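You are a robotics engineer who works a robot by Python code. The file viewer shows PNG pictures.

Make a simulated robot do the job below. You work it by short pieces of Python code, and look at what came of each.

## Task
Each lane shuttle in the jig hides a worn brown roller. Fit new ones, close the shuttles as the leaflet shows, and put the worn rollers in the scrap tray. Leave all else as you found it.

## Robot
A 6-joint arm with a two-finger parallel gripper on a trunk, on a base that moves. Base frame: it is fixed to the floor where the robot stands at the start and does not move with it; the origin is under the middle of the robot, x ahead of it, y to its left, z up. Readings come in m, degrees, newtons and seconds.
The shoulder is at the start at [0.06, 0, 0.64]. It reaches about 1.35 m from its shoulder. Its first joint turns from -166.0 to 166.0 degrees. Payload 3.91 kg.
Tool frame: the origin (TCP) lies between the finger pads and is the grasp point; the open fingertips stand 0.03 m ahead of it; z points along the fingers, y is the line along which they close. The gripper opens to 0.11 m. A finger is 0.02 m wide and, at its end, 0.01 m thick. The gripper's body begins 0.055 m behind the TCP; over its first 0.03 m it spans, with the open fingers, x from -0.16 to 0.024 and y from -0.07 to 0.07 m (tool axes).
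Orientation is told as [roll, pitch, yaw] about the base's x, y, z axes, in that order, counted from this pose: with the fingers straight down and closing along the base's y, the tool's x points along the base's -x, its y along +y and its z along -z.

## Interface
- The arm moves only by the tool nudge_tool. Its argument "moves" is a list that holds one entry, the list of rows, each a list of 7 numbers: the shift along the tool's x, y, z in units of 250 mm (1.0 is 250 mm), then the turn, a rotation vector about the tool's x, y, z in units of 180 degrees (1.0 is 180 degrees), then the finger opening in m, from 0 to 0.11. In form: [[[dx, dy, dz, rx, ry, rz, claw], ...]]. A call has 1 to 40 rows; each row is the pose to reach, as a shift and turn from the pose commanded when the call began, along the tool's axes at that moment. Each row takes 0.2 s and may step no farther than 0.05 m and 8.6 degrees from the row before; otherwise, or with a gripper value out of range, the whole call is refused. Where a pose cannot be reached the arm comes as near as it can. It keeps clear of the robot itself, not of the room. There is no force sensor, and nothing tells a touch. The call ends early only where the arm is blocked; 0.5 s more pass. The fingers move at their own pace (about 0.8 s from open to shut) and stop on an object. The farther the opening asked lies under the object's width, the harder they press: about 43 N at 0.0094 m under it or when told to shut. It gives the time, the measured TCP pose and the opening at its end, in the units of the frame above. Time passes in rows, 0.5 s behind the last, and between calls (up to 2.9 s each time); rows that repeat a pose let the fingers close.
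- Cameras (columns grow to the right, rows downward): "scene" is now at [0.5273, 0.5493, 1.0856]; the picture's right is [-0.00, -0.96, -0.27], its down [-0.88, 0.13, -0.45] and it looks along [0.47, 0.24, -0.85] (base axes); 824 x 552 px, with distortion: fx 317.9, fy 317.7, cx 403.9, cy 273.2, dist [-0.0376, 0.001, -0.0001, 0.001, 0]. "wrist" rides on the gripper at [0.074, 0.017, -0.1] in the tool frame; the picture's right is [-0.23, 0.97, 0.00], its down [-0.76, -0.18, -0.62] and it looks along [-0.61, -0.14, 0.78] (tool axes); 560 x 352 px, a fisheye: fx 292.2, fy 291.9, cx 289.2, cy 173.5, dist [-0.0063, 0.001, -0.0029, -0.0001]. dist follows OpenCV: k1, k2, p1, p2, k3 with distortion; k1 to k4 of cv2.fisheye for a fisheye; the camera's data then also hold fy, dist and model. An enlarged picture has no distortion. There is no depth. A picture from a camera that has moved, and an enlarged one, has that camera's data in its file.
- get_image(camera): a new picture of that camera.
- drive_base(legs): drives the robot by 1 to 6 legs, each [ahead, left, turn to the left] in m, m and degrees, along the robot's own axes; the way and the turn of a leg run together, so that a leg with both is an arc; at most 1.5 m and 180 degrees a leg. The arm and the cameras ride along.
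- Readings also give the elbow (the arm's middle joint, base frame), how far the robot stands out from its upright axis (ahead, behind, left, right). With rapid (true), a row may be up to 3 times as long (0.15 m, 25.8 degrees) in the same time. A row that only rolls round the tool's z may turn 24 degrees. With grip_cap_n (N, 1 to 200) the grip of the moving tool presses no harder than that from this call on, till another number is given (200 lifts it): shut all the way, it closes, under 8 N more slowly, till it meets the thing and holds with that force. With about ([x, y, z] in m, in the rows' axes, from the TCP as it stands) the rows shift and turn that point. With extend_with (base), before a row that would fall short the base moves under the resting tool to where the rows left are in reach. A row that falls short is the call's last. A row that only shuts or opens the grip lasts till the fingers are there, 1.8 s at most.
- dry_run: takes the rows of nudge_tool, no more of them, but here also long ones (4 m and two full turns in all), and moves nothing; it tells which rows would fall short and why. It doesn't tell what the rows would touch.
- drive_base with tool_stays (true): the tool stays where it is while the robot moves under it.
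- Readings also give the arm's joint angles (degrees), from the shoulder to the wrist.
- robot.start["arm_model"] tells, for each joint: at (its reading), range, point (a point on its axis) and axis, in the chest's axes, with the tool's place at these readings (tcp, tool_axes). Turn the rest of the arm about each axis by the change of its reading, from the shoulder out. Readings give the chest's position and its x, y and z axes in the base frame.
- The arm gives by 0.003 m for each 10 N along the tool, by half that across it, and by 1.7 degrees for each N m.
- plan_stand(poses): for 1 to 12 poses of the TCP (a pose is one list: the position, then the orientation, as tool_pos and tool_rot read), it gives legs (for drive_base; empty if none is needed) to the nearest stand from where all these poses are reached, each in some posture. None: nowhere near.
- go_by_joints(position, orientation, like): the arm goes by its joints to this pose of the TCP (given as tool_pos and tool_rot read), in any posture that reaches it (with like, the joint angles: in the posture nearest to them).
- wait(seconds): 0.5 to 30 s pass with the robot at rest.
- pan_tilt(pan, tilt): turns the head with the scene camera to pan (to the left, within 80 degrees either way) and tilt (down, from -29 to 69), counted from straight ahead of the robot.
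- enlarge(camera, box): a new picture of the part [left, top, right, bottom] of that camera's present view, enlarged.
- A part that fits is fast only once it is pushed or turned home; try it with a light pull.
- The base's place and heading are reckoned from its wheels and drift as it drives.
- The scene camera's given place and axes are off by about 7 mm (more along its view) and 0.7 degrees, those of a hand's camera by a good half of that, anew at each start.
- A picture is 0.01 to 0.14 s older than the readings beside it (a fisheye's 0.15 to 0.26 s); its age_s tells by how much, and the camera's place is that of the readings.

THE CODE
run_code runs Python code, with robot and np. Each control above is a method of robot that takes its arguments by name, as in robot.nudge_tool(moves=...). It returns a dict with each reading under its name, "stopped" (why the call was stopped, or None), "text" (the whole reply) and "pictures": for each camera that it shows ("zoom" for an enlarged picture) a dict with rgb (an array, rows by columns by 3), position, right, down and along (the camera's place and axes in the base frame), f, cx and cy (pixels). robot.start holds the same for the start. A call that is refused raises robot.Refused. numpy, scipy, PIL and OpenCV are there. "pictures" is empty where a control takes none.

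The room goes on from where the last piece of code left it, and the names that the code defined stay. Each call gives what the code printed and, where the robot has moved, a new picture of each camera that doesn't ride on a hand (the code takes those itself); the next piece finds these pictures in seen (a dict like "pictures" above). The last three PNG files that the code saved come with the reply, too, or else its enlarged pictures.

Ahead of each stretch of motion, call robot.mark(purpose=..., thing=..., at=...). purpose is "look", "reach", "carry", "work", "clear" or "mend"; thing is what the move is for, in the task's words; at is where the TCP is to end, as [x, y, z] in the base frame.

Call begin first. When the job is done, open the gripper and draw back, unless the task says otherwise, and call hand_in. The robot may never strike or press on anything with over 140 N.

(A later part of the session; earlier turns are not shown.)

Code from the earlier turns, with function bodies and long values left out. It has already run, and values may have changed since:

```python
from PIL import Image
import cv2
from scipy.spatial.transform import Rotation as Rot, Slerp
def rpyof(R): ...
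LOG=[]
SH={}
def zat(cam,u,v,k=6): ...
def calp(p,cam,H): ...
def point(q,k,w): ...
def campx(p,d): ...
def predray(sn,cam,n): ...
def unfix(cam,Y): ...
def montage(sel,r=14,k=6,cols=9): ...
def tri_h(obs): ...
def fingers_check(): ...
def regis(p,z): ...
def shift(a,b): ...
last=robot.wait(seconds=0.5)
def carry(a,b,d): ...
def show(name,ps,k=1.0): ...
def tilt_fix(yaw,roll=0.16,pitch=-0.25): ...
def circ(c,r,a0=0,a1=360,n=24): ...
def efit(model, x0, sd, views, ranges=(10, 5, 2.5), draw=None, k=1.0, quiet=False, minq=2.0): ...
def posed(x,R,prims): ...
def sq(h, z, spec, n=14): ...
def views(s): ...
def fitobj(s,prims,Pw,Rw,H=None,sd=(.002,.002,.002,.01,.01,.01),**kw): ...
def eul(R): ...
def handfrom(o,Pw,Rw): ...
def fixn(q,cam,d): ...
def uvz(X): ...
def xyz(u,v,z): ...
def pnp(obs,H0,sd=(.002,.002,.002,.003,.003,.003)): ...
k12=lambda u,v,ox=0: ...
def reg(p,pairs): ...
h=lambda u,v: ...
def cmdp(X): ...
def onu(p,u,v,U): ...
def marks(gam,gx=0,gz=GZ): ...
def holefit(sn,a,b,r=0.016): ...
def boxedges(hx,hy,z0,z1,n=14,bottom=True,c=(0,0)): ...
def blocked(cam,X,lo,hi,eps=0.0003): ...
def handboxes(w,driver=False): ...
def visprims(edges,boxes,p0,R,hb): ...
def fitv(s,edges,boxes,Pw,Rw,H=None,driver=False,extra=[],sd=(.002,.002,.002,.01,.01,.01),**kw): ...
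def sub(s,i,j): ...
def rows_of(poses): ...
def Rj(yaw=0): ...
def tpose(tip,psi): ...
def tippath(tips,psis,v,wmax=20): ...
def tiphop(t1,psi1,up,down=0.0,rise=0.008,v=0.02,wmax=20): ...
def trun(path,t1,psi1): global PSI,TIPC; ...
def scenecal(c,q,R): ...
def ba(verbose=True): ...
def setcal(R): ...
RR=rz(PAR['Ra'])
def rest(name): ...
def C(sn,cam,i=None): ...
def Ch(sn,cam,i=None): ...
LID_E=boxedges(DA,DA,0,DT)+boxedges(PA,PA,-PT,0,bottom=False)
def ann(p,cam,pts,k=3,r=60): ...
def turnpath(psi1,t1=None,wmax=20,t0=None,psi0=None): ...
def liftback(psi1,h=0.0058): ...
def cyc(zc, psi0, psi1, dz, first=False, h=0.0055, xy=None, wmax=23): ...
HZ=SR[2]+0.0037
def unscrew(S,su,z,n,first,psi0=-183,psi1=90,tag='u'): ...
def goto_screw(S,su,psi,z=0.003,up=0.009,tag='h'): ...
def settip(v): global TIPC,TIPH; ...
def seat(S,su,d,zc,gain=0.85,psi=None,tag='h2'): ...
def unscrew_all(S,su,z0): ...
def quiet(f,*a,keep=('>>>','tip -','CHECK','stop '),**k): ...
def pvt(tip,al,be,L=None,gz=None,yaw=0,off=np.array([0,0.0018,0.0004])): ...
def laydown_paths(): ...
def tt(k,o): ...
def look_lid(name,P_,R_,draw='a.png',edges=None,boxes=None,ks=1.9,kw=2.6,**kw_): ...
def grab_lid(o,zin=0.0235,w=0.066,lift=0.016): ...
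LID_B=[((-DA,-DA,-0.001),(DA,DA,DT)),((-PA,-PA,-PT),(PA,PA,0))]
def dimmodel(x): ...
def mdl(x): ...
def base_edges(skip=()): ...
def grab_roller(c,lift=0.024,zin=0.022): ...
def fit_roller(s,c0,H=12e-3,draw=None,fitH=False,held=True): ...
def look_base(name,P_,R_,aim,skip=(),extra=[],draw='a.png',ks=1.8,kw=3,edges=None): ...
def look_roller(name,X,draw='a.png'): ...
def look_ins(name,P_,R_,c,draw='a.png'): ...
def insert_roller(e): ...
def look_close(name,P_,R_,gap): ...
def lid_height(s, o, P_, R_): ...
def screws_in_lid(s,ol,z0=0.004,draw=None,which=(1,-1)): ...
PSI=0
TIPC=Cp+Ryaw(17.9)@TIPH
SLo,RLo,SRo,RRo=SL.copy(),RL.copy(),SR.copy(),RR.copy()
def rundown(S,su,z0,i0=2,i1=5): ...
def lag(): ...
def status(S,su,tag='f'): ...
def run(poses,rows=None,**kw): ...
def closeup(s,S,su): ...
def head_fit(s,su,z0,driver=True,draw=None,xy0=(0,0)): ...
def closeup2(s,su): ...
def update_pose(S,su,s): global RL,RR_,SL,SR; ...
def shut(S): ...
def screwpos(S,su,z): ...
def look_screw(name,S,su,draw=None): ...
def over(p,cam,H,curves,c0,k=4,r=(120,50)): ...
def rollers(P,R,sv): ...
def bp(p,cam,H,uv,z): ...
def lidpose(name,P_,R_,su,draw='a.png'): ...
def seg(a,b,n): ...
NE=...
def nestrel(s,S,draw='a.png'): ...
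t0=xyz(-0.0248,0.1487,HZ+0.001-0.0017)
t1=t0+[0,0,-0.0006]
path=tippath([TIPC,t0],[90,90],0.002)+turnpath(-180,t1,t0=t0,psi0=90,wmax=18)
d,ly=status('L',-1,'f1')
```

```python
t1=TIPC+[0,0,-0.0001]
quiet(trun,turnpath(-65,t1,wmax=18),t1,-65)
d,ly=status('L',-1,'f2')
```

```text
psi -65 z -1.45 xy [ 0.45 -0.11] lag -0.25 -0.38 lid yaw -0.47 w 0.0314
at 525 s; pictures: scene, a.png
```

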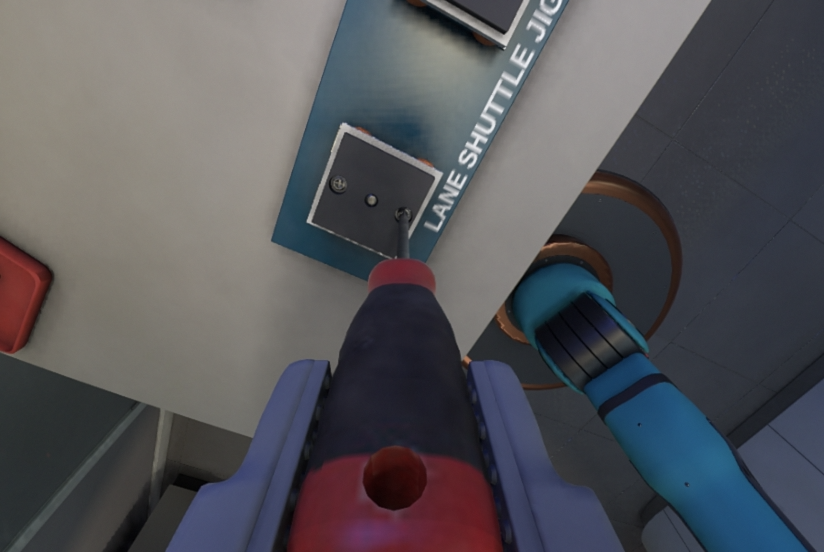

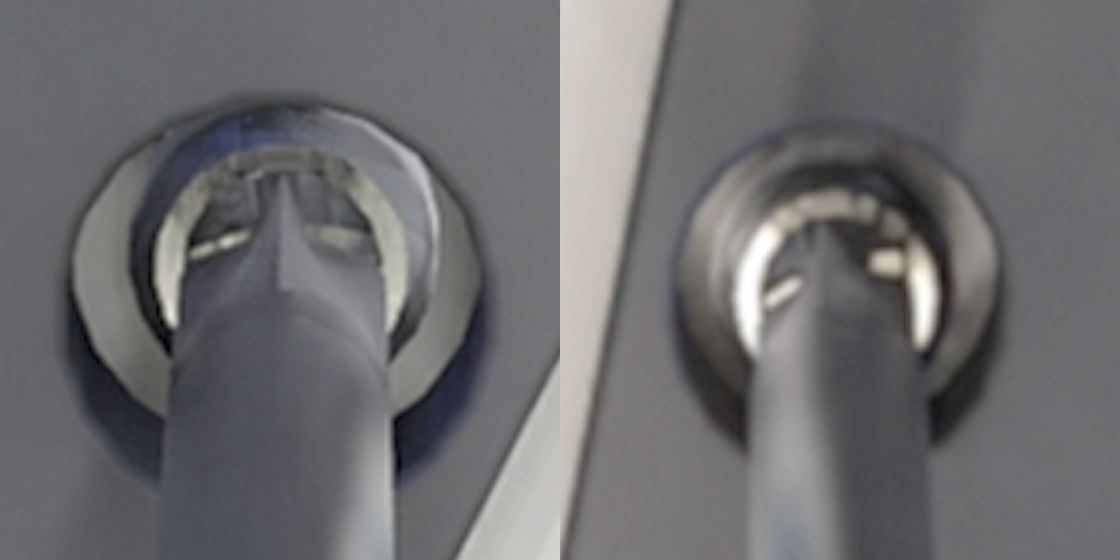

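```python
for L_ in LOG[-30:]:
    print(uvz(L_[0]),round(rpyof(L_[1])[2]-17.9),np.round((L_[3]-L_[0])*1000,1),np.round(Rot.from_matrix(L_[4]@L_[1].T).as_rotvec(degrees=True),2),L_[5],L_[6][-1])
ims=[]
for k in ('u','f1','f2'):
    x,im=head_fit(SH[k],-1,0.0039); print(k,np.round(x*1000,2), 'hand vs cmd',np.round((SH[k]['H'][0]-SH[k]['Cp'])*1000,2)); ims.append(im)
show('a.png',ims)
```

```text
[0.0248 0.1494 1.0463] -180 [-0.8  0.1  2.7] [-0.1  -0.14 -0.55] 0.0308 165.0
[0.0248 0.1494 1.0457] -180 [-0.3  1.1  2.5] [-0.07 -0.23 -0.15] 0.0308 164.7
[0.0248 0.1494 1.0451] -180 [-1.1  0.6  2.2] [-0.1  -0.14 -0.15] 0.0308 164.7
[0.0229 0.1491 1.0448] 15 [0.6 0.6 3.6] [-0.05  0.24 -0.05] 0.0314 -30.6
[0.0228 0.1493 1.0448] 5 [0.4 0.8 3.6] [0.02 0.13 0.05] 0.0314 -20.7
[0.0228 0.1495 1.0448] -5 [0.5 0.7 3.6] [ 0.03  0.1  -0.05] 0.0314 -10.7
[0.0229 0.1496 1.0448] -15 [-0.8 -0.4  2.6] [ 0.04 -0.04 -0.15] 0.0314 -0.5
[0.0229 0.1498 1.0448] -25 [-0.7 -0.3  2.6] [ 0.03  0.03 -0.15] 0.0314 9.5
[0.023  0.1499 1.0448] -35 [-0.4 -0.2  2.4] [-0.16  0.05  0.15] 0.0314 19.5
[0.0231 0.1501 1.0448] -47 [1.  1.  1.7] [-0.26 -0.12  0.05] 0.0314 31.5
[0.0233 0.1502 1.0448] -59 [1.1 0.7 1.7] [ 0.07 -0.29  0.45] 0.0314 43.3
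[0.0235 0.1503 1.0448] -71 [-0.3  0.7  2.7] [-0.06 -0.25  0.25] 0.0314 55.4
[0.0237 0.1504 1.0446] -81 [-1.7  0.7  3.1] [-0.07 -0.35 -0.05] 0.0314 65.7
[0.0238 0.1504 1.0444] -91 [-0.8 -0.1  2.7] [-0.08 -0.24 -0.15] 0.0314 75.7
[0.024  0.1504 1.0442] -101 [-0.6  1.5  4. ] [-0.34 -0.17  0.15] 0.0314 85.6
[0.0243 0.1503 1.0442] -115 [-1.1  1.1  4. ] [-0.24 -0.54 -0.05] 0.0314 99.7
[0.0245 0.1501 1.0442] -129 [-1.4  2.   2.4] [-0.27 -0.23  0.45] 0.0314 113.3
[0.0246 0.15   1.0442] -143 [-1.4  1.9  2.4] [-0.34 -0.2   0.25] 0.0314 127.5
[0.0248 0.1497 1.0442] -161 [-1.8  1.9  2.4] [-0.28 -0.29  0.45] 0.0314 145.2
[0.0248 0.1494 1.0442] -180 [-1.1  0.2  3.1] [-0.45 -0.36  0.45] 0.0314 164.2
[-0.0245  0.1492  1.0549] 90 [-1.6  0.9  1.1] [ 0.12  0.14 -0.35] 0.0314 -107.0
[-0.0241  0.1476  1.0496] 90 [-0.4  0.5  2.1] [-0.26  0.02 -0.35] 0.0314 -106.9
[-0.0266  0.1481  1.0496] 90 [-0.3  2.2  0.9] [-0.3  -0.52 -0.35] 0.0314 -106.9
[-0.0238  0.1487  1.0474] -180 [-2.5  1.8  2.1] [-0.36 -0.33 -0.25] 0.0314 163.1
[-0.0238  0.1487  1.0468] -180 [-0.8  1.8  2.5] [-0.45 -0.36 -0.35] 0.0314 163.3
[-0.0238  0.1487  1.0462] -180 [-0.4  2.7  2.3] [-0.54 -0.07 -0.35] 0.0314 163.5
[-0.0238  0.1487  1.0456] -180 [-0.2  1.8  3.5] [-0.45 -0.04 -0.15] 0.0314 163.3
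[-0.0238  0.1487  1.045 ] -180 [-0.9  2.1  2.5] [-0.55 -0.39 -0.35] 0.0314 163.4
[-0.0257  0.1483  1.0447] 25 [-0.3  1.7  2.1] [-0.23  0.12  0.05] 0.0314 -42.2
[-0.0252  0.1496  1.0446] -65 [-1.4  2.1  2.9] [-0.11 -0.3  -0.25] 0.0314 48.1
u [ 0.11 -0.5   3.36] hand vs cmd [-1.56  1.71  2.83]
f1 [-0.01 -0.64  3.6 ] hand vs cmd [-1.08  2.62  1.88]
f2 [ 0.05 -0.39  4.1 ] hand vs cmd [-0.71  2.33  1.45]
at 525 s; pictures: a.png
```

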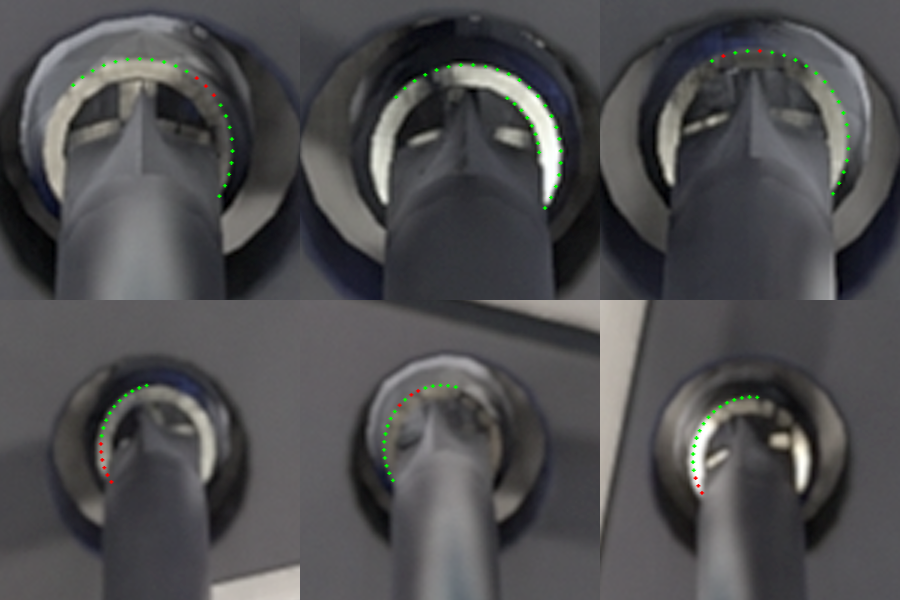

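```python
t1=TIPC+[0,0,-0.0002]
quiet(trun,turnpath(-125,t1,wmax=18),t1,-125)
d,ly=status('L',-1,'f3')
x,im=head_fit(SH['f3'],-1,0.0039); print(np.round(x*1000,2)); L_=LOG[-1]; print(np.round((L_[3]-L_[0])*1000,1),np.round(Rot.from_matrix(L_[4]@L_[1].T).as_rotvec(degrees=True),2),L_[5],L_[6][-1])
```

```text
psi -125 z -2.09 xy [ 0.43 -0.61] lag -0.25 -0.26 lid yaw -0.71 w 0.0314
[-0.15 -0.34  3.58]
[-0.2  2.9  2.5] [-0.28 -0.33 -0.25] 0.0314 108.3
at 527 s; pictures: scene, a.png
```

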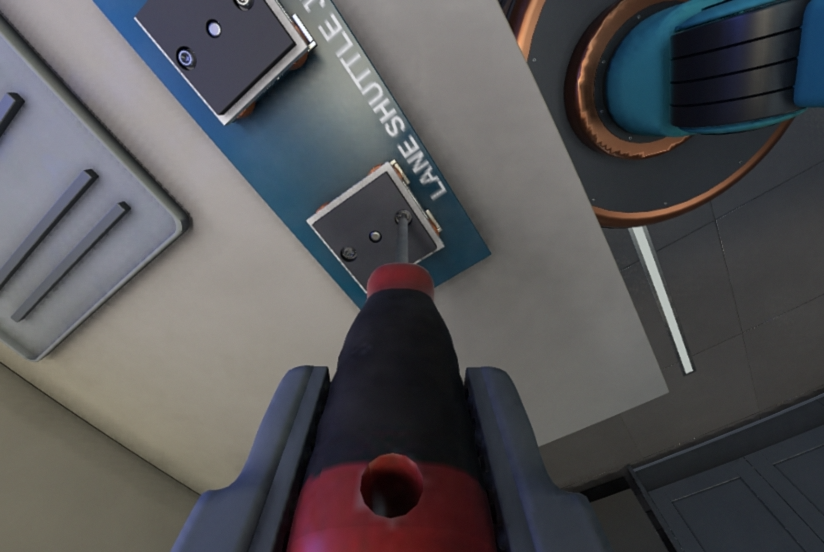

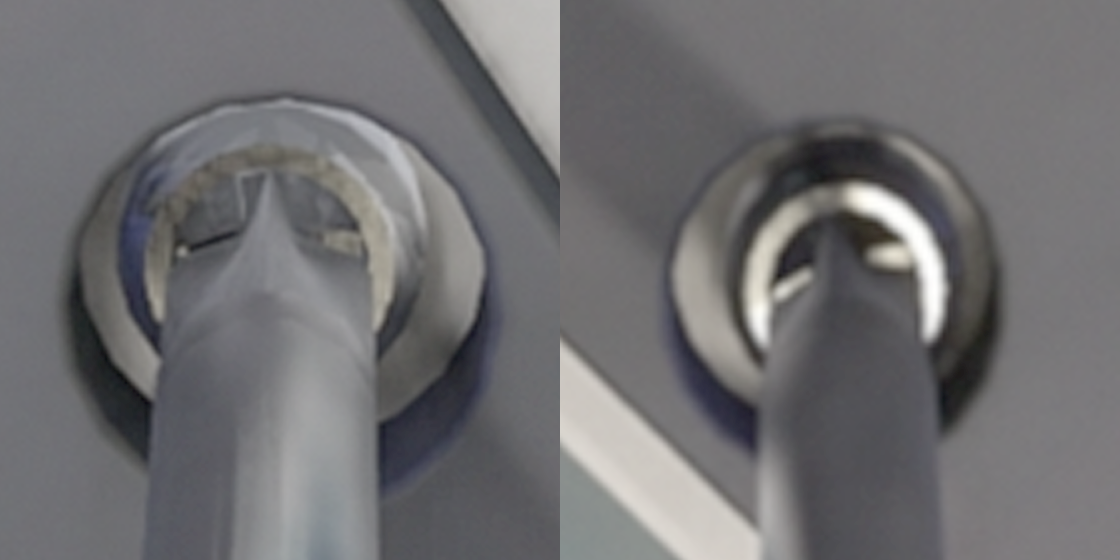

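```python
t1=TIPC+[0,0,-0.0001]
quiet(trun,turnpath(-180,t1,wmax=18),t1,-180)
d,ly=status('L',-1,'f4')
x,im=head_fit(SH['f4'],-1,0.0036); print(np.round(x*1000,2)); L_=LOG[-1]; print(np.round((L_[3]-L_[0])*1000,1),np.round(Rot.from_matrix(L_[4]@L_[1].T).as_rotvec(degrees=True),2),L_[5],L_[6][-1])
show('b.png',[closeup2(SH['u'],-1),closeup2(SH['f4'],-1),closeup2(SH['f'],1) if False else closeup2(SH['f3'],-1)])
```

```text
psi -180 z -2.21 xy [ 0.14 -0.99] lag -0.25 -0.26 lid yaw -1.55 w 0.0314
[-0.   -0.46  3.62]
[-2.1  1.3  2.3] [-0.39 -0.23 -0.25] 0.0314 163.2
at 529 s; pictures: scene, a.png, b.png
```

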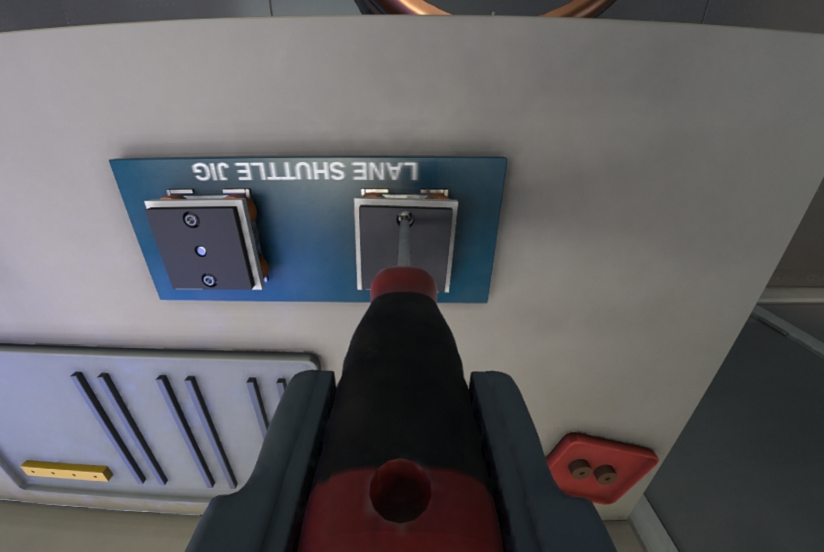

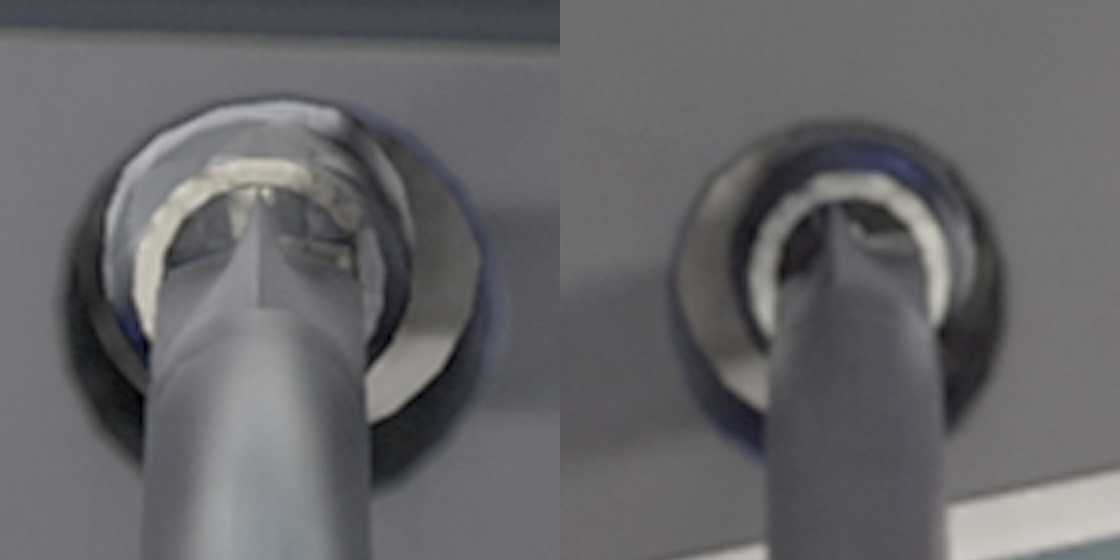

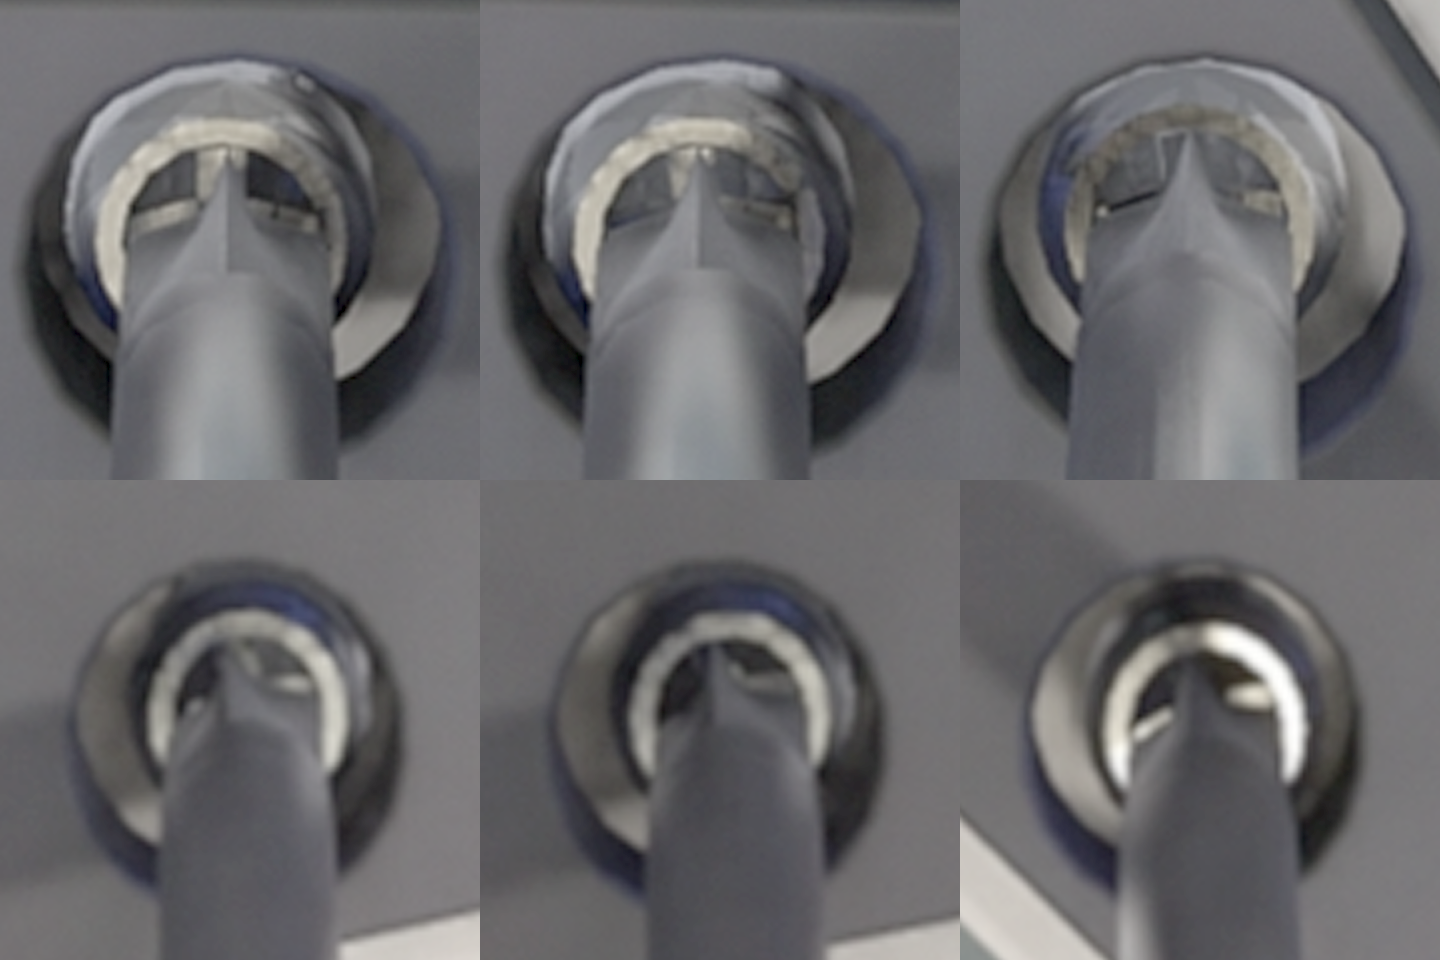

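```python
def relfit(s,P_,draw=None):
    setcal(s['H'][1])
    o=fitv(s,LID_E,LID_B,P_,RR,driver=True,ranges=(14,8,4,2.5,2),sd=(.002,.002,.002,.02,.02,.02),quiet=True)
    on=fitv(s,NE,[((-.0375,-.0375,-.018),(.0375,.0375,0.001))],P_,RR,driver=True,ranges=(8,4,2.5,2),sd=(.002,.002,.002,.01,.01,.01),draw=draw,quiet=True)
    print('lid in hand',np.round(o[0]*1000,2),'nest in hand',np.round(on[0]*1000,2),'lid rel nest',np.round(on[1].T@(o[0]-on[0])*1000,2),eul(on[1].T@o[1]),'lid abs',eul(RR.T@s['H'][1]@o[1]),'ends z',[round((on[1].T@(o[0]+o[1]@[a*.024,0,0]-on[0]))[2]*1000,2) for a in (-1,1)])
    return o,on
for k in ('e3','f','m2','u','f1','f2','f3','f4'):
    print(k,end=' '); relfit(SH[k],SLo,draw='a.png' if k=='f4' else None)
```

```text
e3 lid in hand [-2.3520e+01  1.4000e-01  1.9104e+02] nest in hand [-24.57   0.33 188.49] lid rel nest [ 0.88  0.19 -2.62] [-0.    3.8   0.06] lid abs [ 0.03 -0.15  0.03] ends z [np.float64(-1.03), np.float64(-4.21)]
f lid in hand [ 22.89  -0.61 193.47] nest in hand [ 23.14   0.73 193.01] lid rel nest [-0.24  1.33 -0.48] [-0.71 -0.24 -0.6 ] lid abs [ 0.03 -0.2  -0.35] ends z [np.float64(-0.58), np.float64(-0.38)]
m2 lid in hand [ -1.55 -24.37 194.34] nest in hand [ -0.71 -27.35 191.87] lid rel nest [-2.96  0.83 -2.49] [ 0.5   0.24 -0.14] lid abs [ 0.53  0.26 -0.35] ends z [np.float64(-2.39), np.float64(-2.59)]
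u lid in hand [ 22.74  -0.7  191.04] nest in hand [ 23.98   0.59 190.63] lid rel nest [-1.23  1.29 -0.43] [-0.38 -0.16 -0.5 ] lid abs [ 0.05 -0.1  -0.42] ends z [np.float64(-0.49), np.float64(-0.36)]
f1 lid in hand [-23.09 -10.45 191.46] nest in hand [-24.42 -11.84 190.77] lid rel nest [-1.75  0.7  -0.79] [ 1.51 -3.65 -0.38] lid abs [ 0.06 -0.03 -0.41] ends z [np.float64(-2.32), np.float64(0.73)]
f2 lid in hand [-11.02  21.34 191.7 ] nest in hand [-12.35  21.63 191.11] lid rel nest [-0.83  1.08 -0.59] [ 0.36 -0.3  -0.59] lid abs [ 0.24 -0.35 -0.54] ends z [np.float64(-0.72), np.float64(-0.46)]
f3 lid in hand [ 12.84  19.07 191.12] nest in hand [ 14.13  21.71 192.28] lid rel nest [-3.02  0.39  0.83] [ 3.8  -6.31 -0.46] lid abs [ 0.96  0.02 -0.65] ends z [np.float64(-1.81), np.float64(3.47)]
f4 lid in hand [ 22.87  -0.35 191.06] nest in hand [2.3640e+01 2.0000e-02 1.9062e+02] lid rel nest [-0.76  0.37 -0.45] [-0.1  -0.2  -1.72] lid abs [-0.1  -0.2  -1.46] ends z [np.float64(-0.53), np.float64(-0.36)]
at 529 s; pictures: a.png
```

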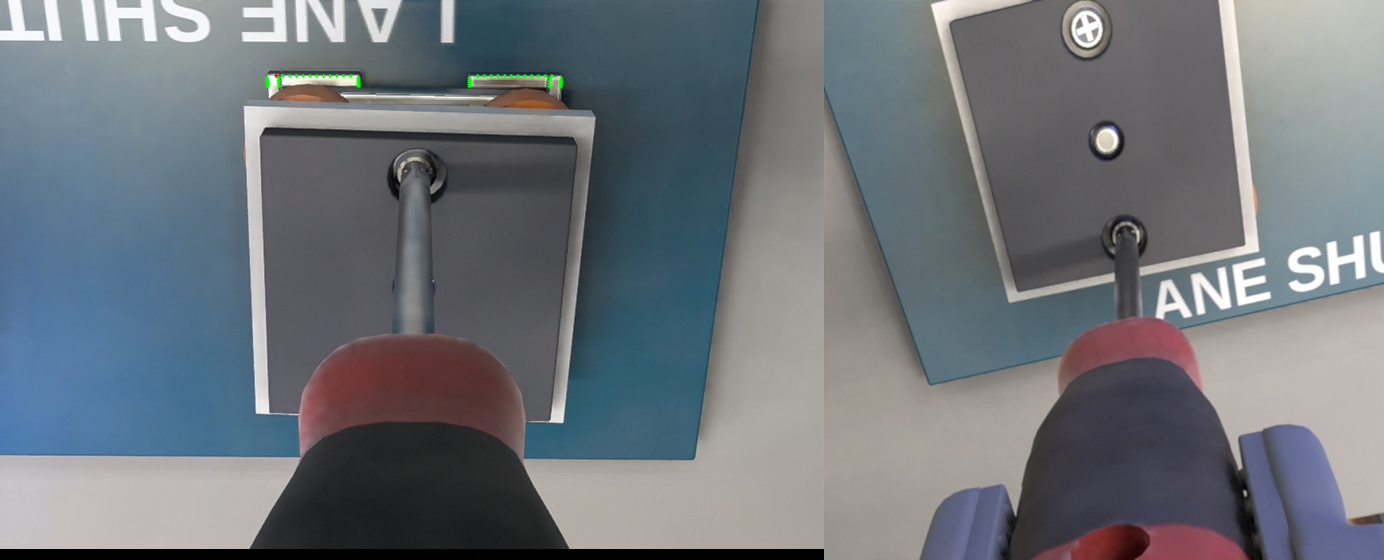

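```python
import os,glob
print([(f,os.path.getsize(f)) for f in sorted(glob.glob('*.png'),key=os.path.getmtime)])
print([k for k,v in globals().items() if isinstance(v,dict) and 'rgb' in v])
print(robot.start.keys())
show('a.png',[robot.start['pictures']['scene']],1.5)
```

```text
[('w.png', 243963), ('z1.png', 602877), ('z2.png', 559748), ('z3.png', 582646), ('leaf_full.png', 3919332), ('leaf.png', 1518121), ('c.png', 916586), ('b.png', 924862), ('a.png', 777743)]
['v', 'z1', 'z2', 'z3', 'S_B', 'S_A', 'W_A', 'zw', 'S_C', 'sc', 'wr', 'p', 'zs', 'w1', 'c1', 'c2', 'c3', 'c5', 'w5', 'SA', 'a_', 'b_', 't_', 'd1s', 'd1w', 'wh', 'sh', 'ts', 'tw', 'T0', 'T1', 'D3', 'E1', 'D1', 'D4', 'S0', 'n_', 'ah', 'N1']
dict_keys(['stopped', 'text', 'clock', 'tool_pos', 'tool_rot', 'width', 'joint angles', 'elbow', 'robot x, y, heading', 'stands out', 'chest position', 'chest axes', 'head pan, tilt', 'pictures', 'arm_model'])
at 529 s; pictures: a.png
```

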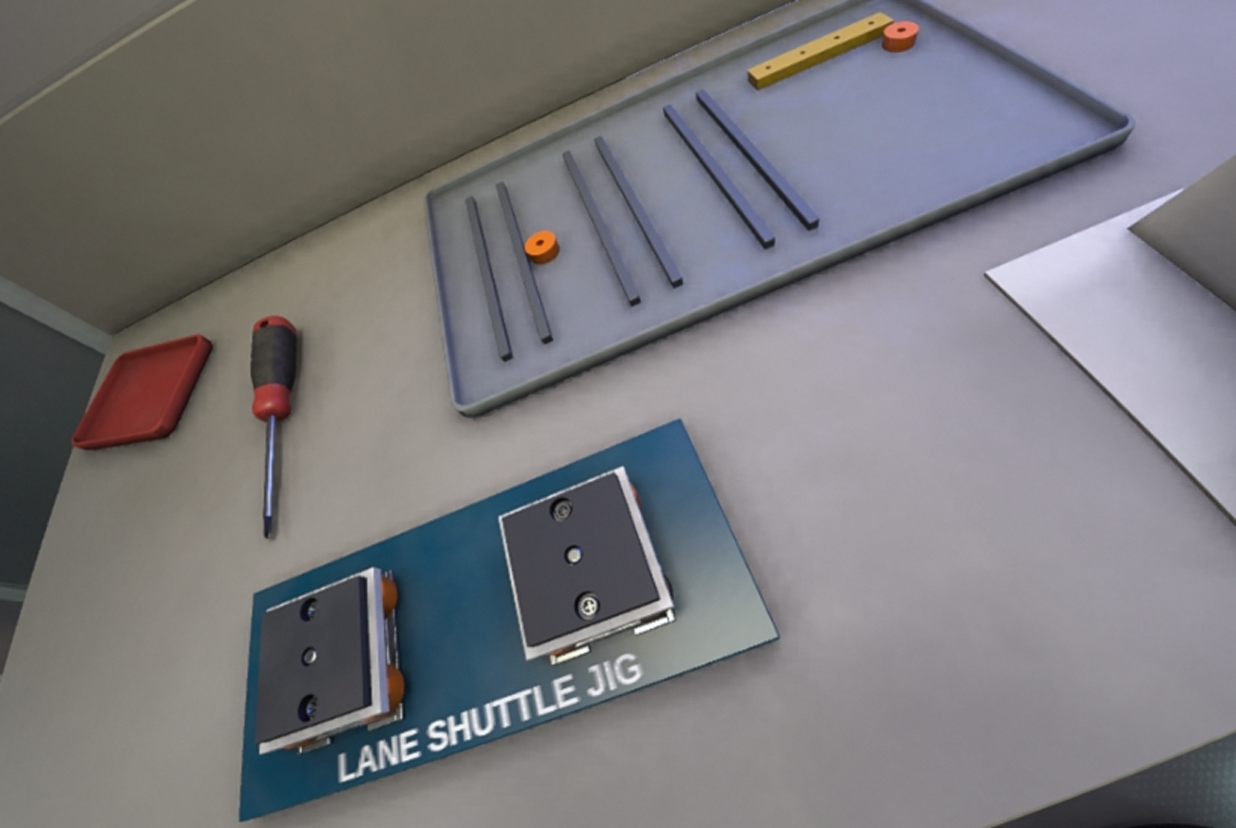

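```python
im=Image.open('leaf.png'); print(im.size); im.save('a.png')
show('b.png',[SH['s4']['zs'][0]['rgb'][80:480,300:540],SH['c7']['zs'][0]['rgb'][140:540,300:540],SH['c10']['zs'][0]['rgb'][100:500,300:540],SH['l3']['zs'][0]['rgb'][100:500,300:540]],1.6)
```

```text
(1400, 999)
at 529 s; pictures: a.png, b.png
```

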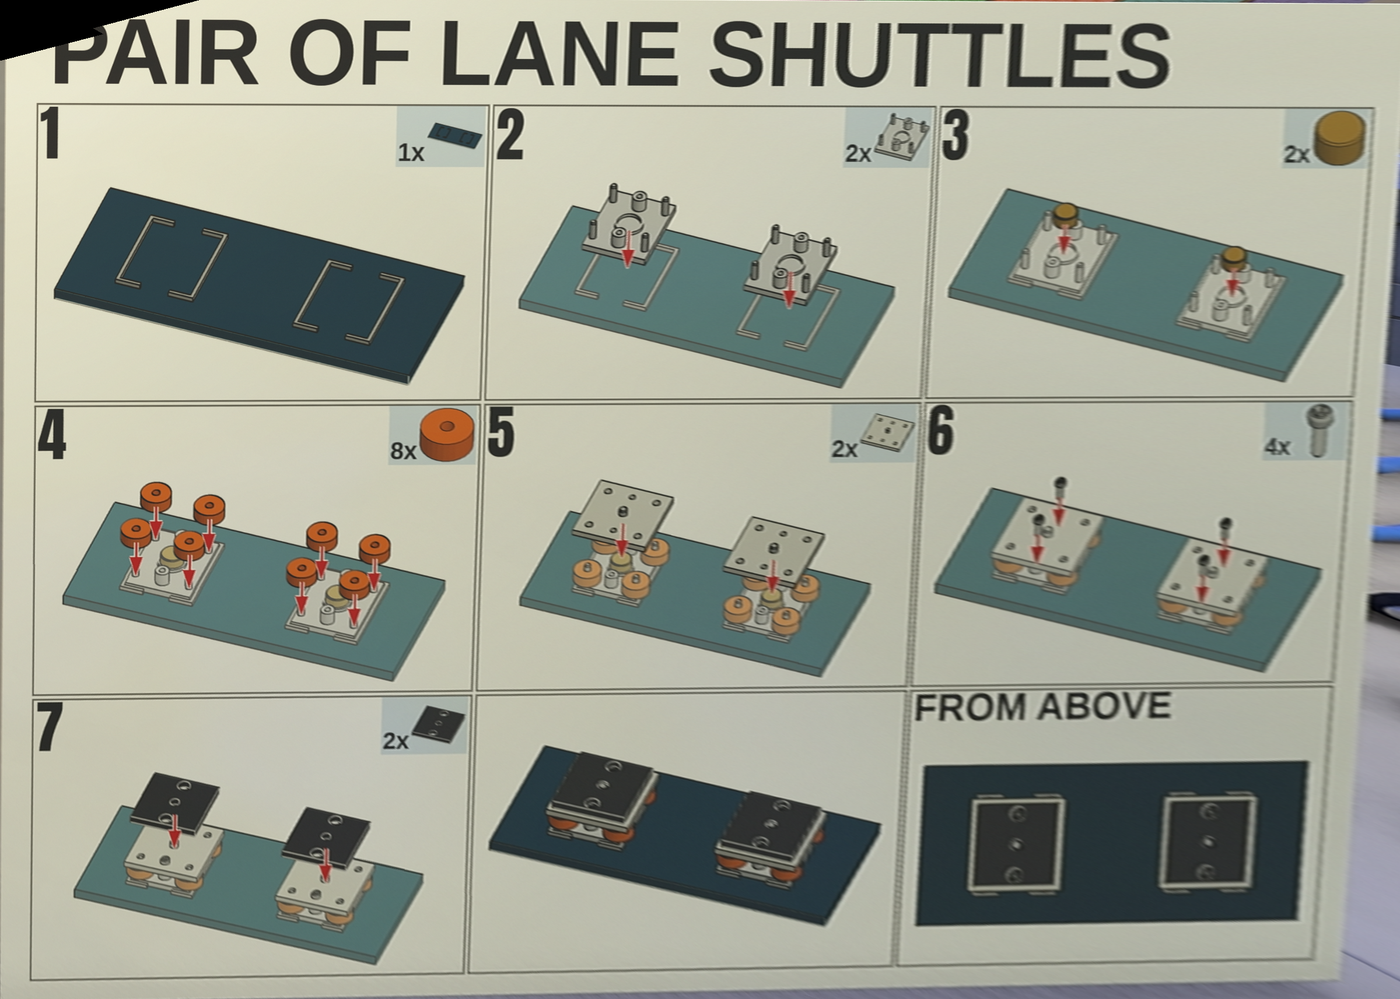

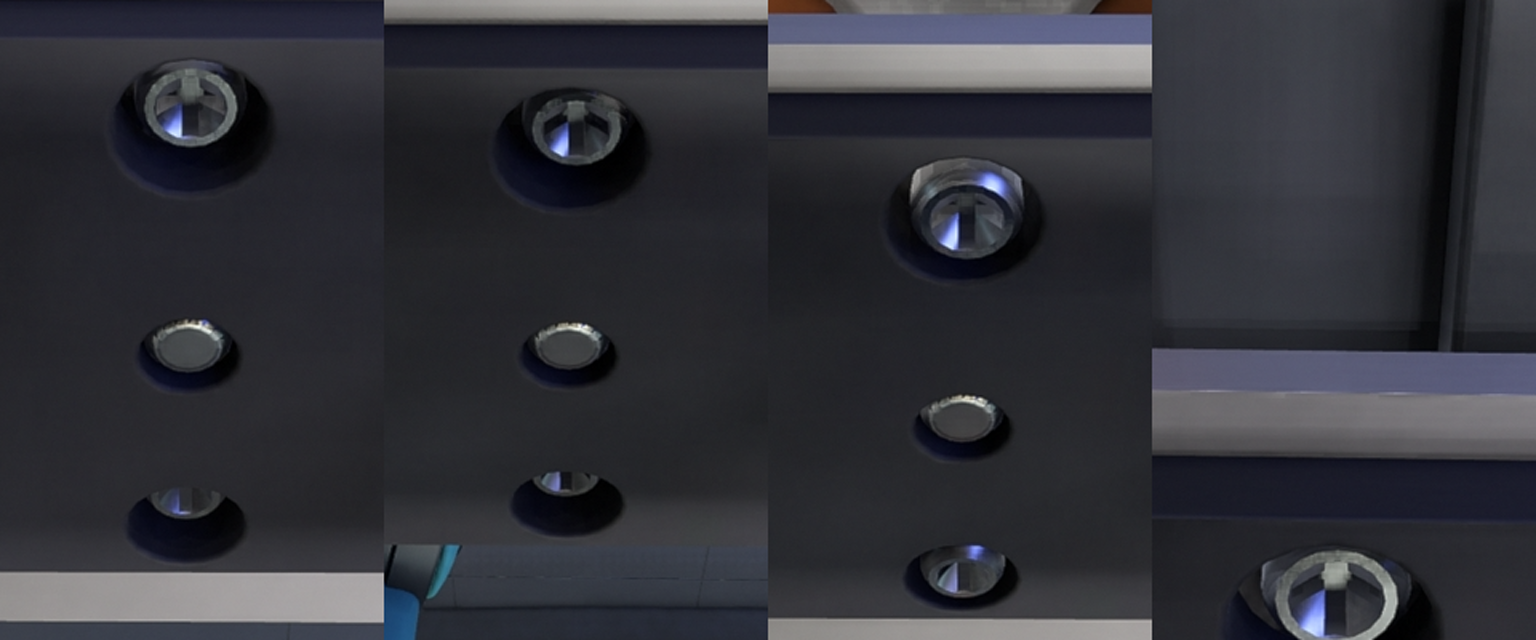

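```python
def quarter(zc=None,psi0=-87,psi1=-180,back=4,h=0.0055,wmax=12):
    zc=TIPC[2] if zc is None else zc
    t=TIPC+[0,0,h]; pb=PSI+back
    path=[tpose(TIPC,pb)+(0,)]+tippath([TIPC,t],[pb]*2,0.003)+turnpath(psi0,t0=t,psi0=pb,wmax=23)
    a=np.array([*TIPC[:2],zc])
    path+=tippath([t,a],[psi0,psi0],0.004)+turnpath(psi1,a,t0=a,psi0=psi0,wmax=wmax)
    trun(path,a,psi1)
def report(S,su,tag):
    d,ly=status(S,su,tag); s=SH[tag]; L_=LOG[-1]
    print('   err',np.round((L_[3]-L_[0])*1000,1),np.round(Rot.from_matrix(L_[4]@L_[1].T).as_rotvec(degrees=True),2),'J7',L_[6][-1],s['J'][-1]); return d,ly
quiet(quarter)
d,ly=report('L',-1,'f5')
relfit(SH['f5'],SLo)
show('b.png',[closeup2(SH['u'],-1),closeup2(SH['f4'],-1),closeup2(SH['f5'],-1)])
```

```text
psi -180 z -3.16 xy [-0.01  0.43] lag 0.45 0.47 lid yaw -2.29 w 0.0321
   err [-1.2  2.8  1. ] [-0.16 -0.27  0.55] J7 162.5 162.5
lid in hand [ 22.98   1.39 190.01] nest in hand [ 23.69   1.84 189.63] lid rel nest [-0.71  0.45 -0.38] [-0.19 -0.41 -1.77] lid abs [-0.05 -0.41 -1.47] ends z [np.float64(-0.55), np.float64(-0.21)]
at 535 s; pictures: scene, a.png, b.png
```

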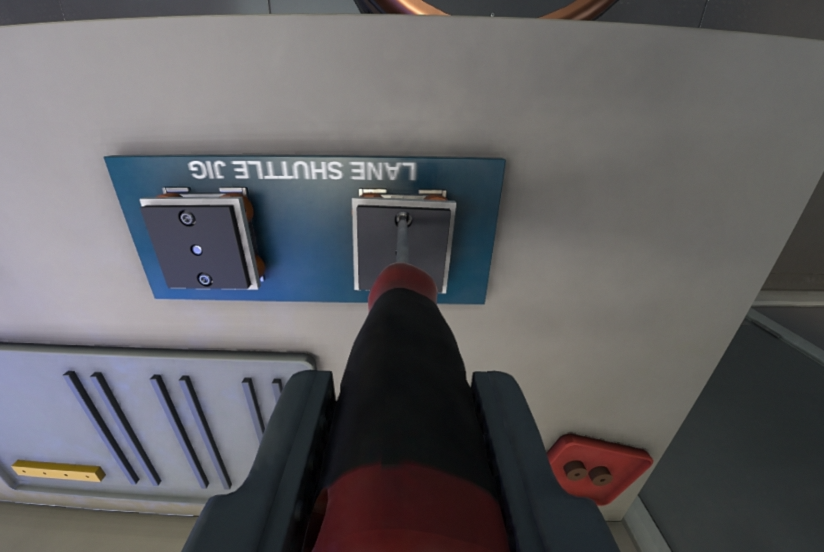

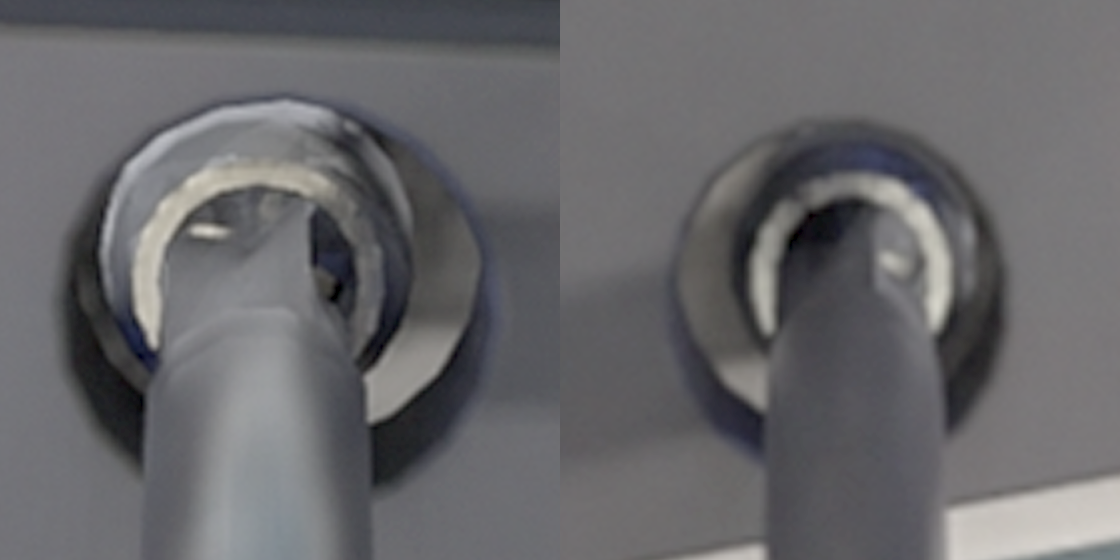

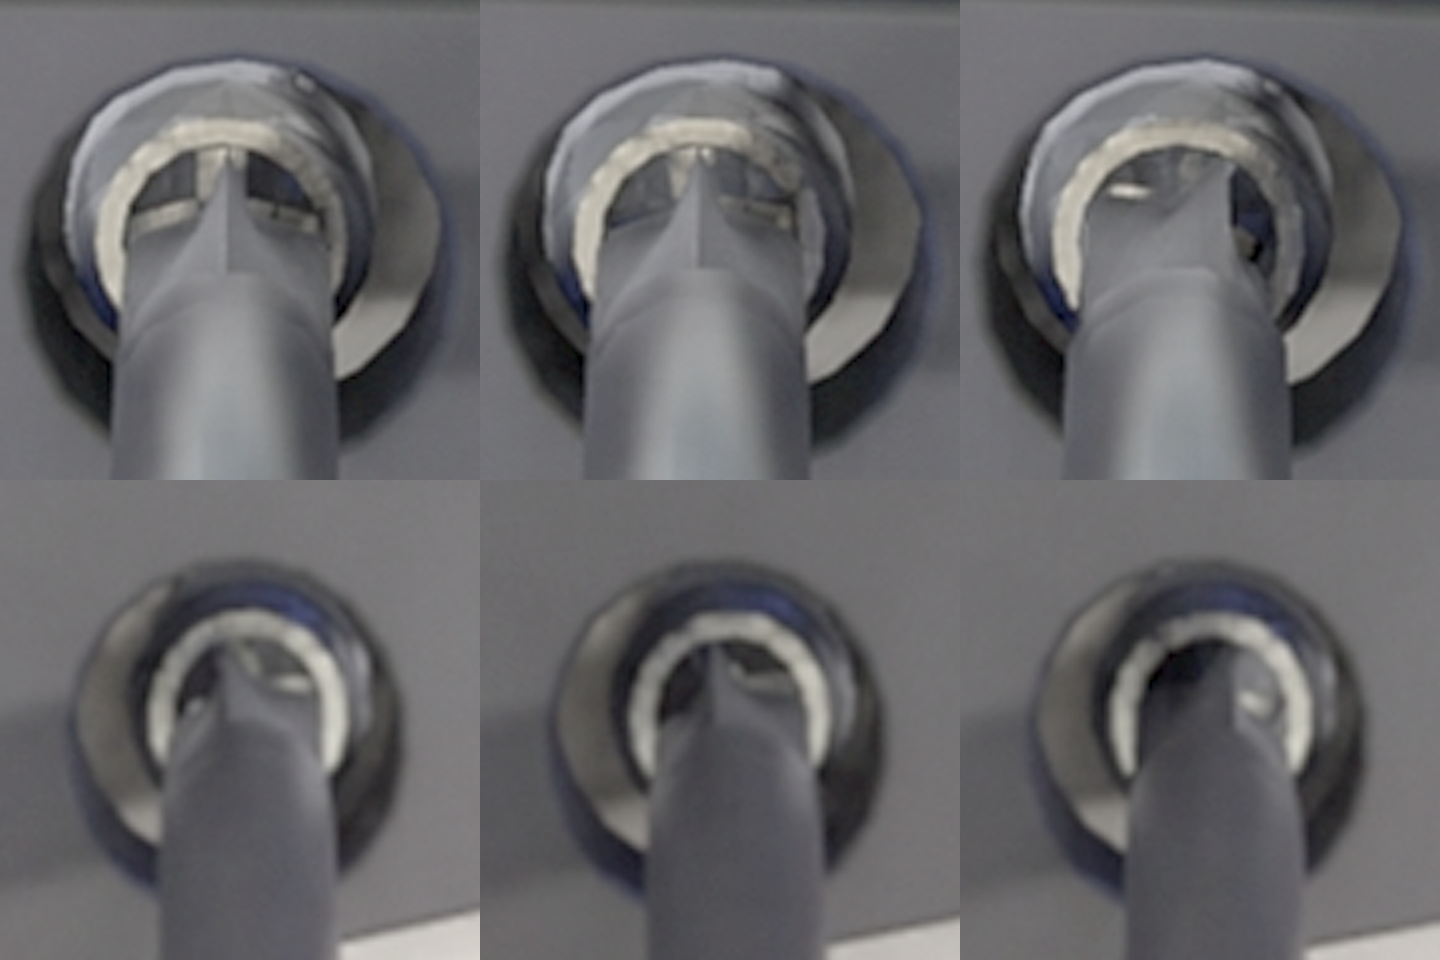

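```python
outs=[]
for k in ('f4','f5'):
    s_=SH[k]
    outs.append(np.vstack([s_['scene']['rgb'][190:552,280:530],cv2.resize(s_['wrist']['rgb'][30:230,220:360],(250,357))]))
s=SH['f5']; setcal(s['H'][1])
zw=zat('wrist',290,130,2.8); zs=zat('scene',402,440,2.5)
show('a.png',outs,1.7); show('b.png',[zs,zw])
```

```text
at 535 s; pictures: a.png, b.png
```

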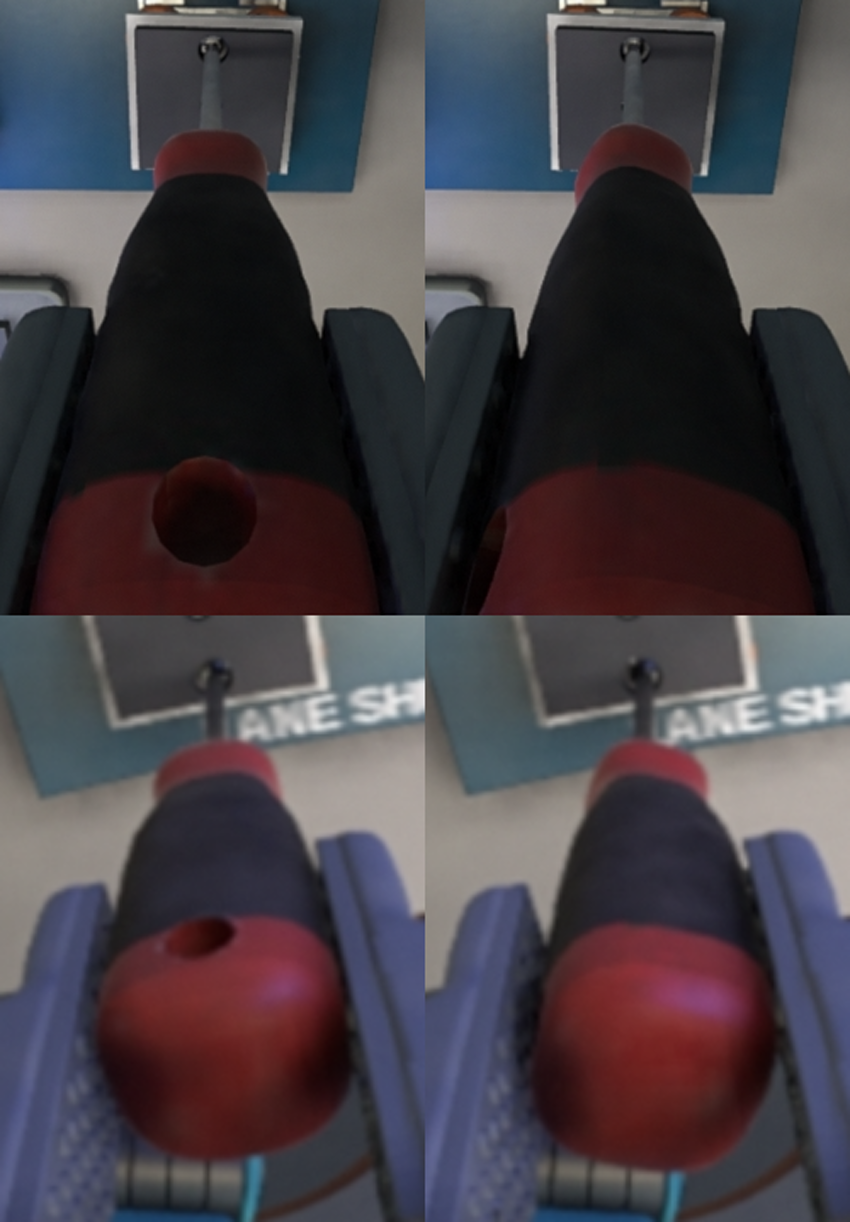

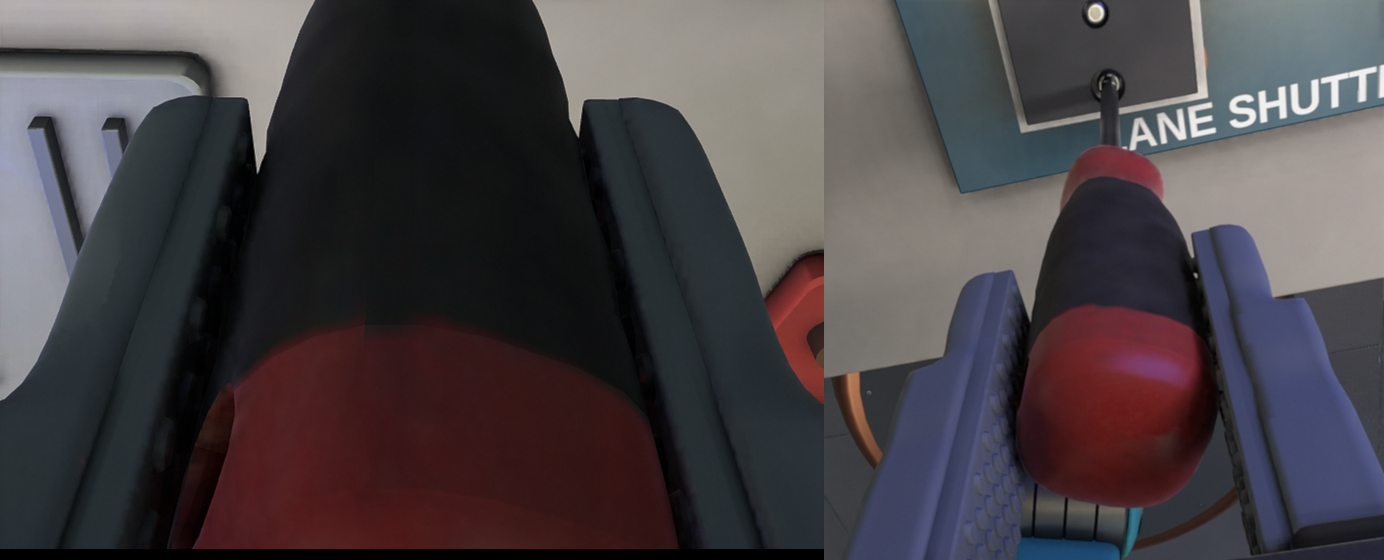

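```python
t1=TIPC+RR@[0,0.0007,0.0006]
robot.mark(purpose="clear",thing="left shuttle's near screw",at=tpose(t1+[0,0,0.006],-174)[0].tolist())
quiet(trun,turnpath(-174,t1,wmax=4),t1,-174)
d,ly=report('L',-1,'f6')
```

```text
psi -174 z -3.23 xy [-0.17  0.6 ] lag -0.45 -0.29 lid yaw -1.44 w 0.0321
   err [-0.6  2.3  0.8] [-0.27 -0.21 -0.45] J7 157.4 157.3
at 537 s; pictures: scene, a.png
```

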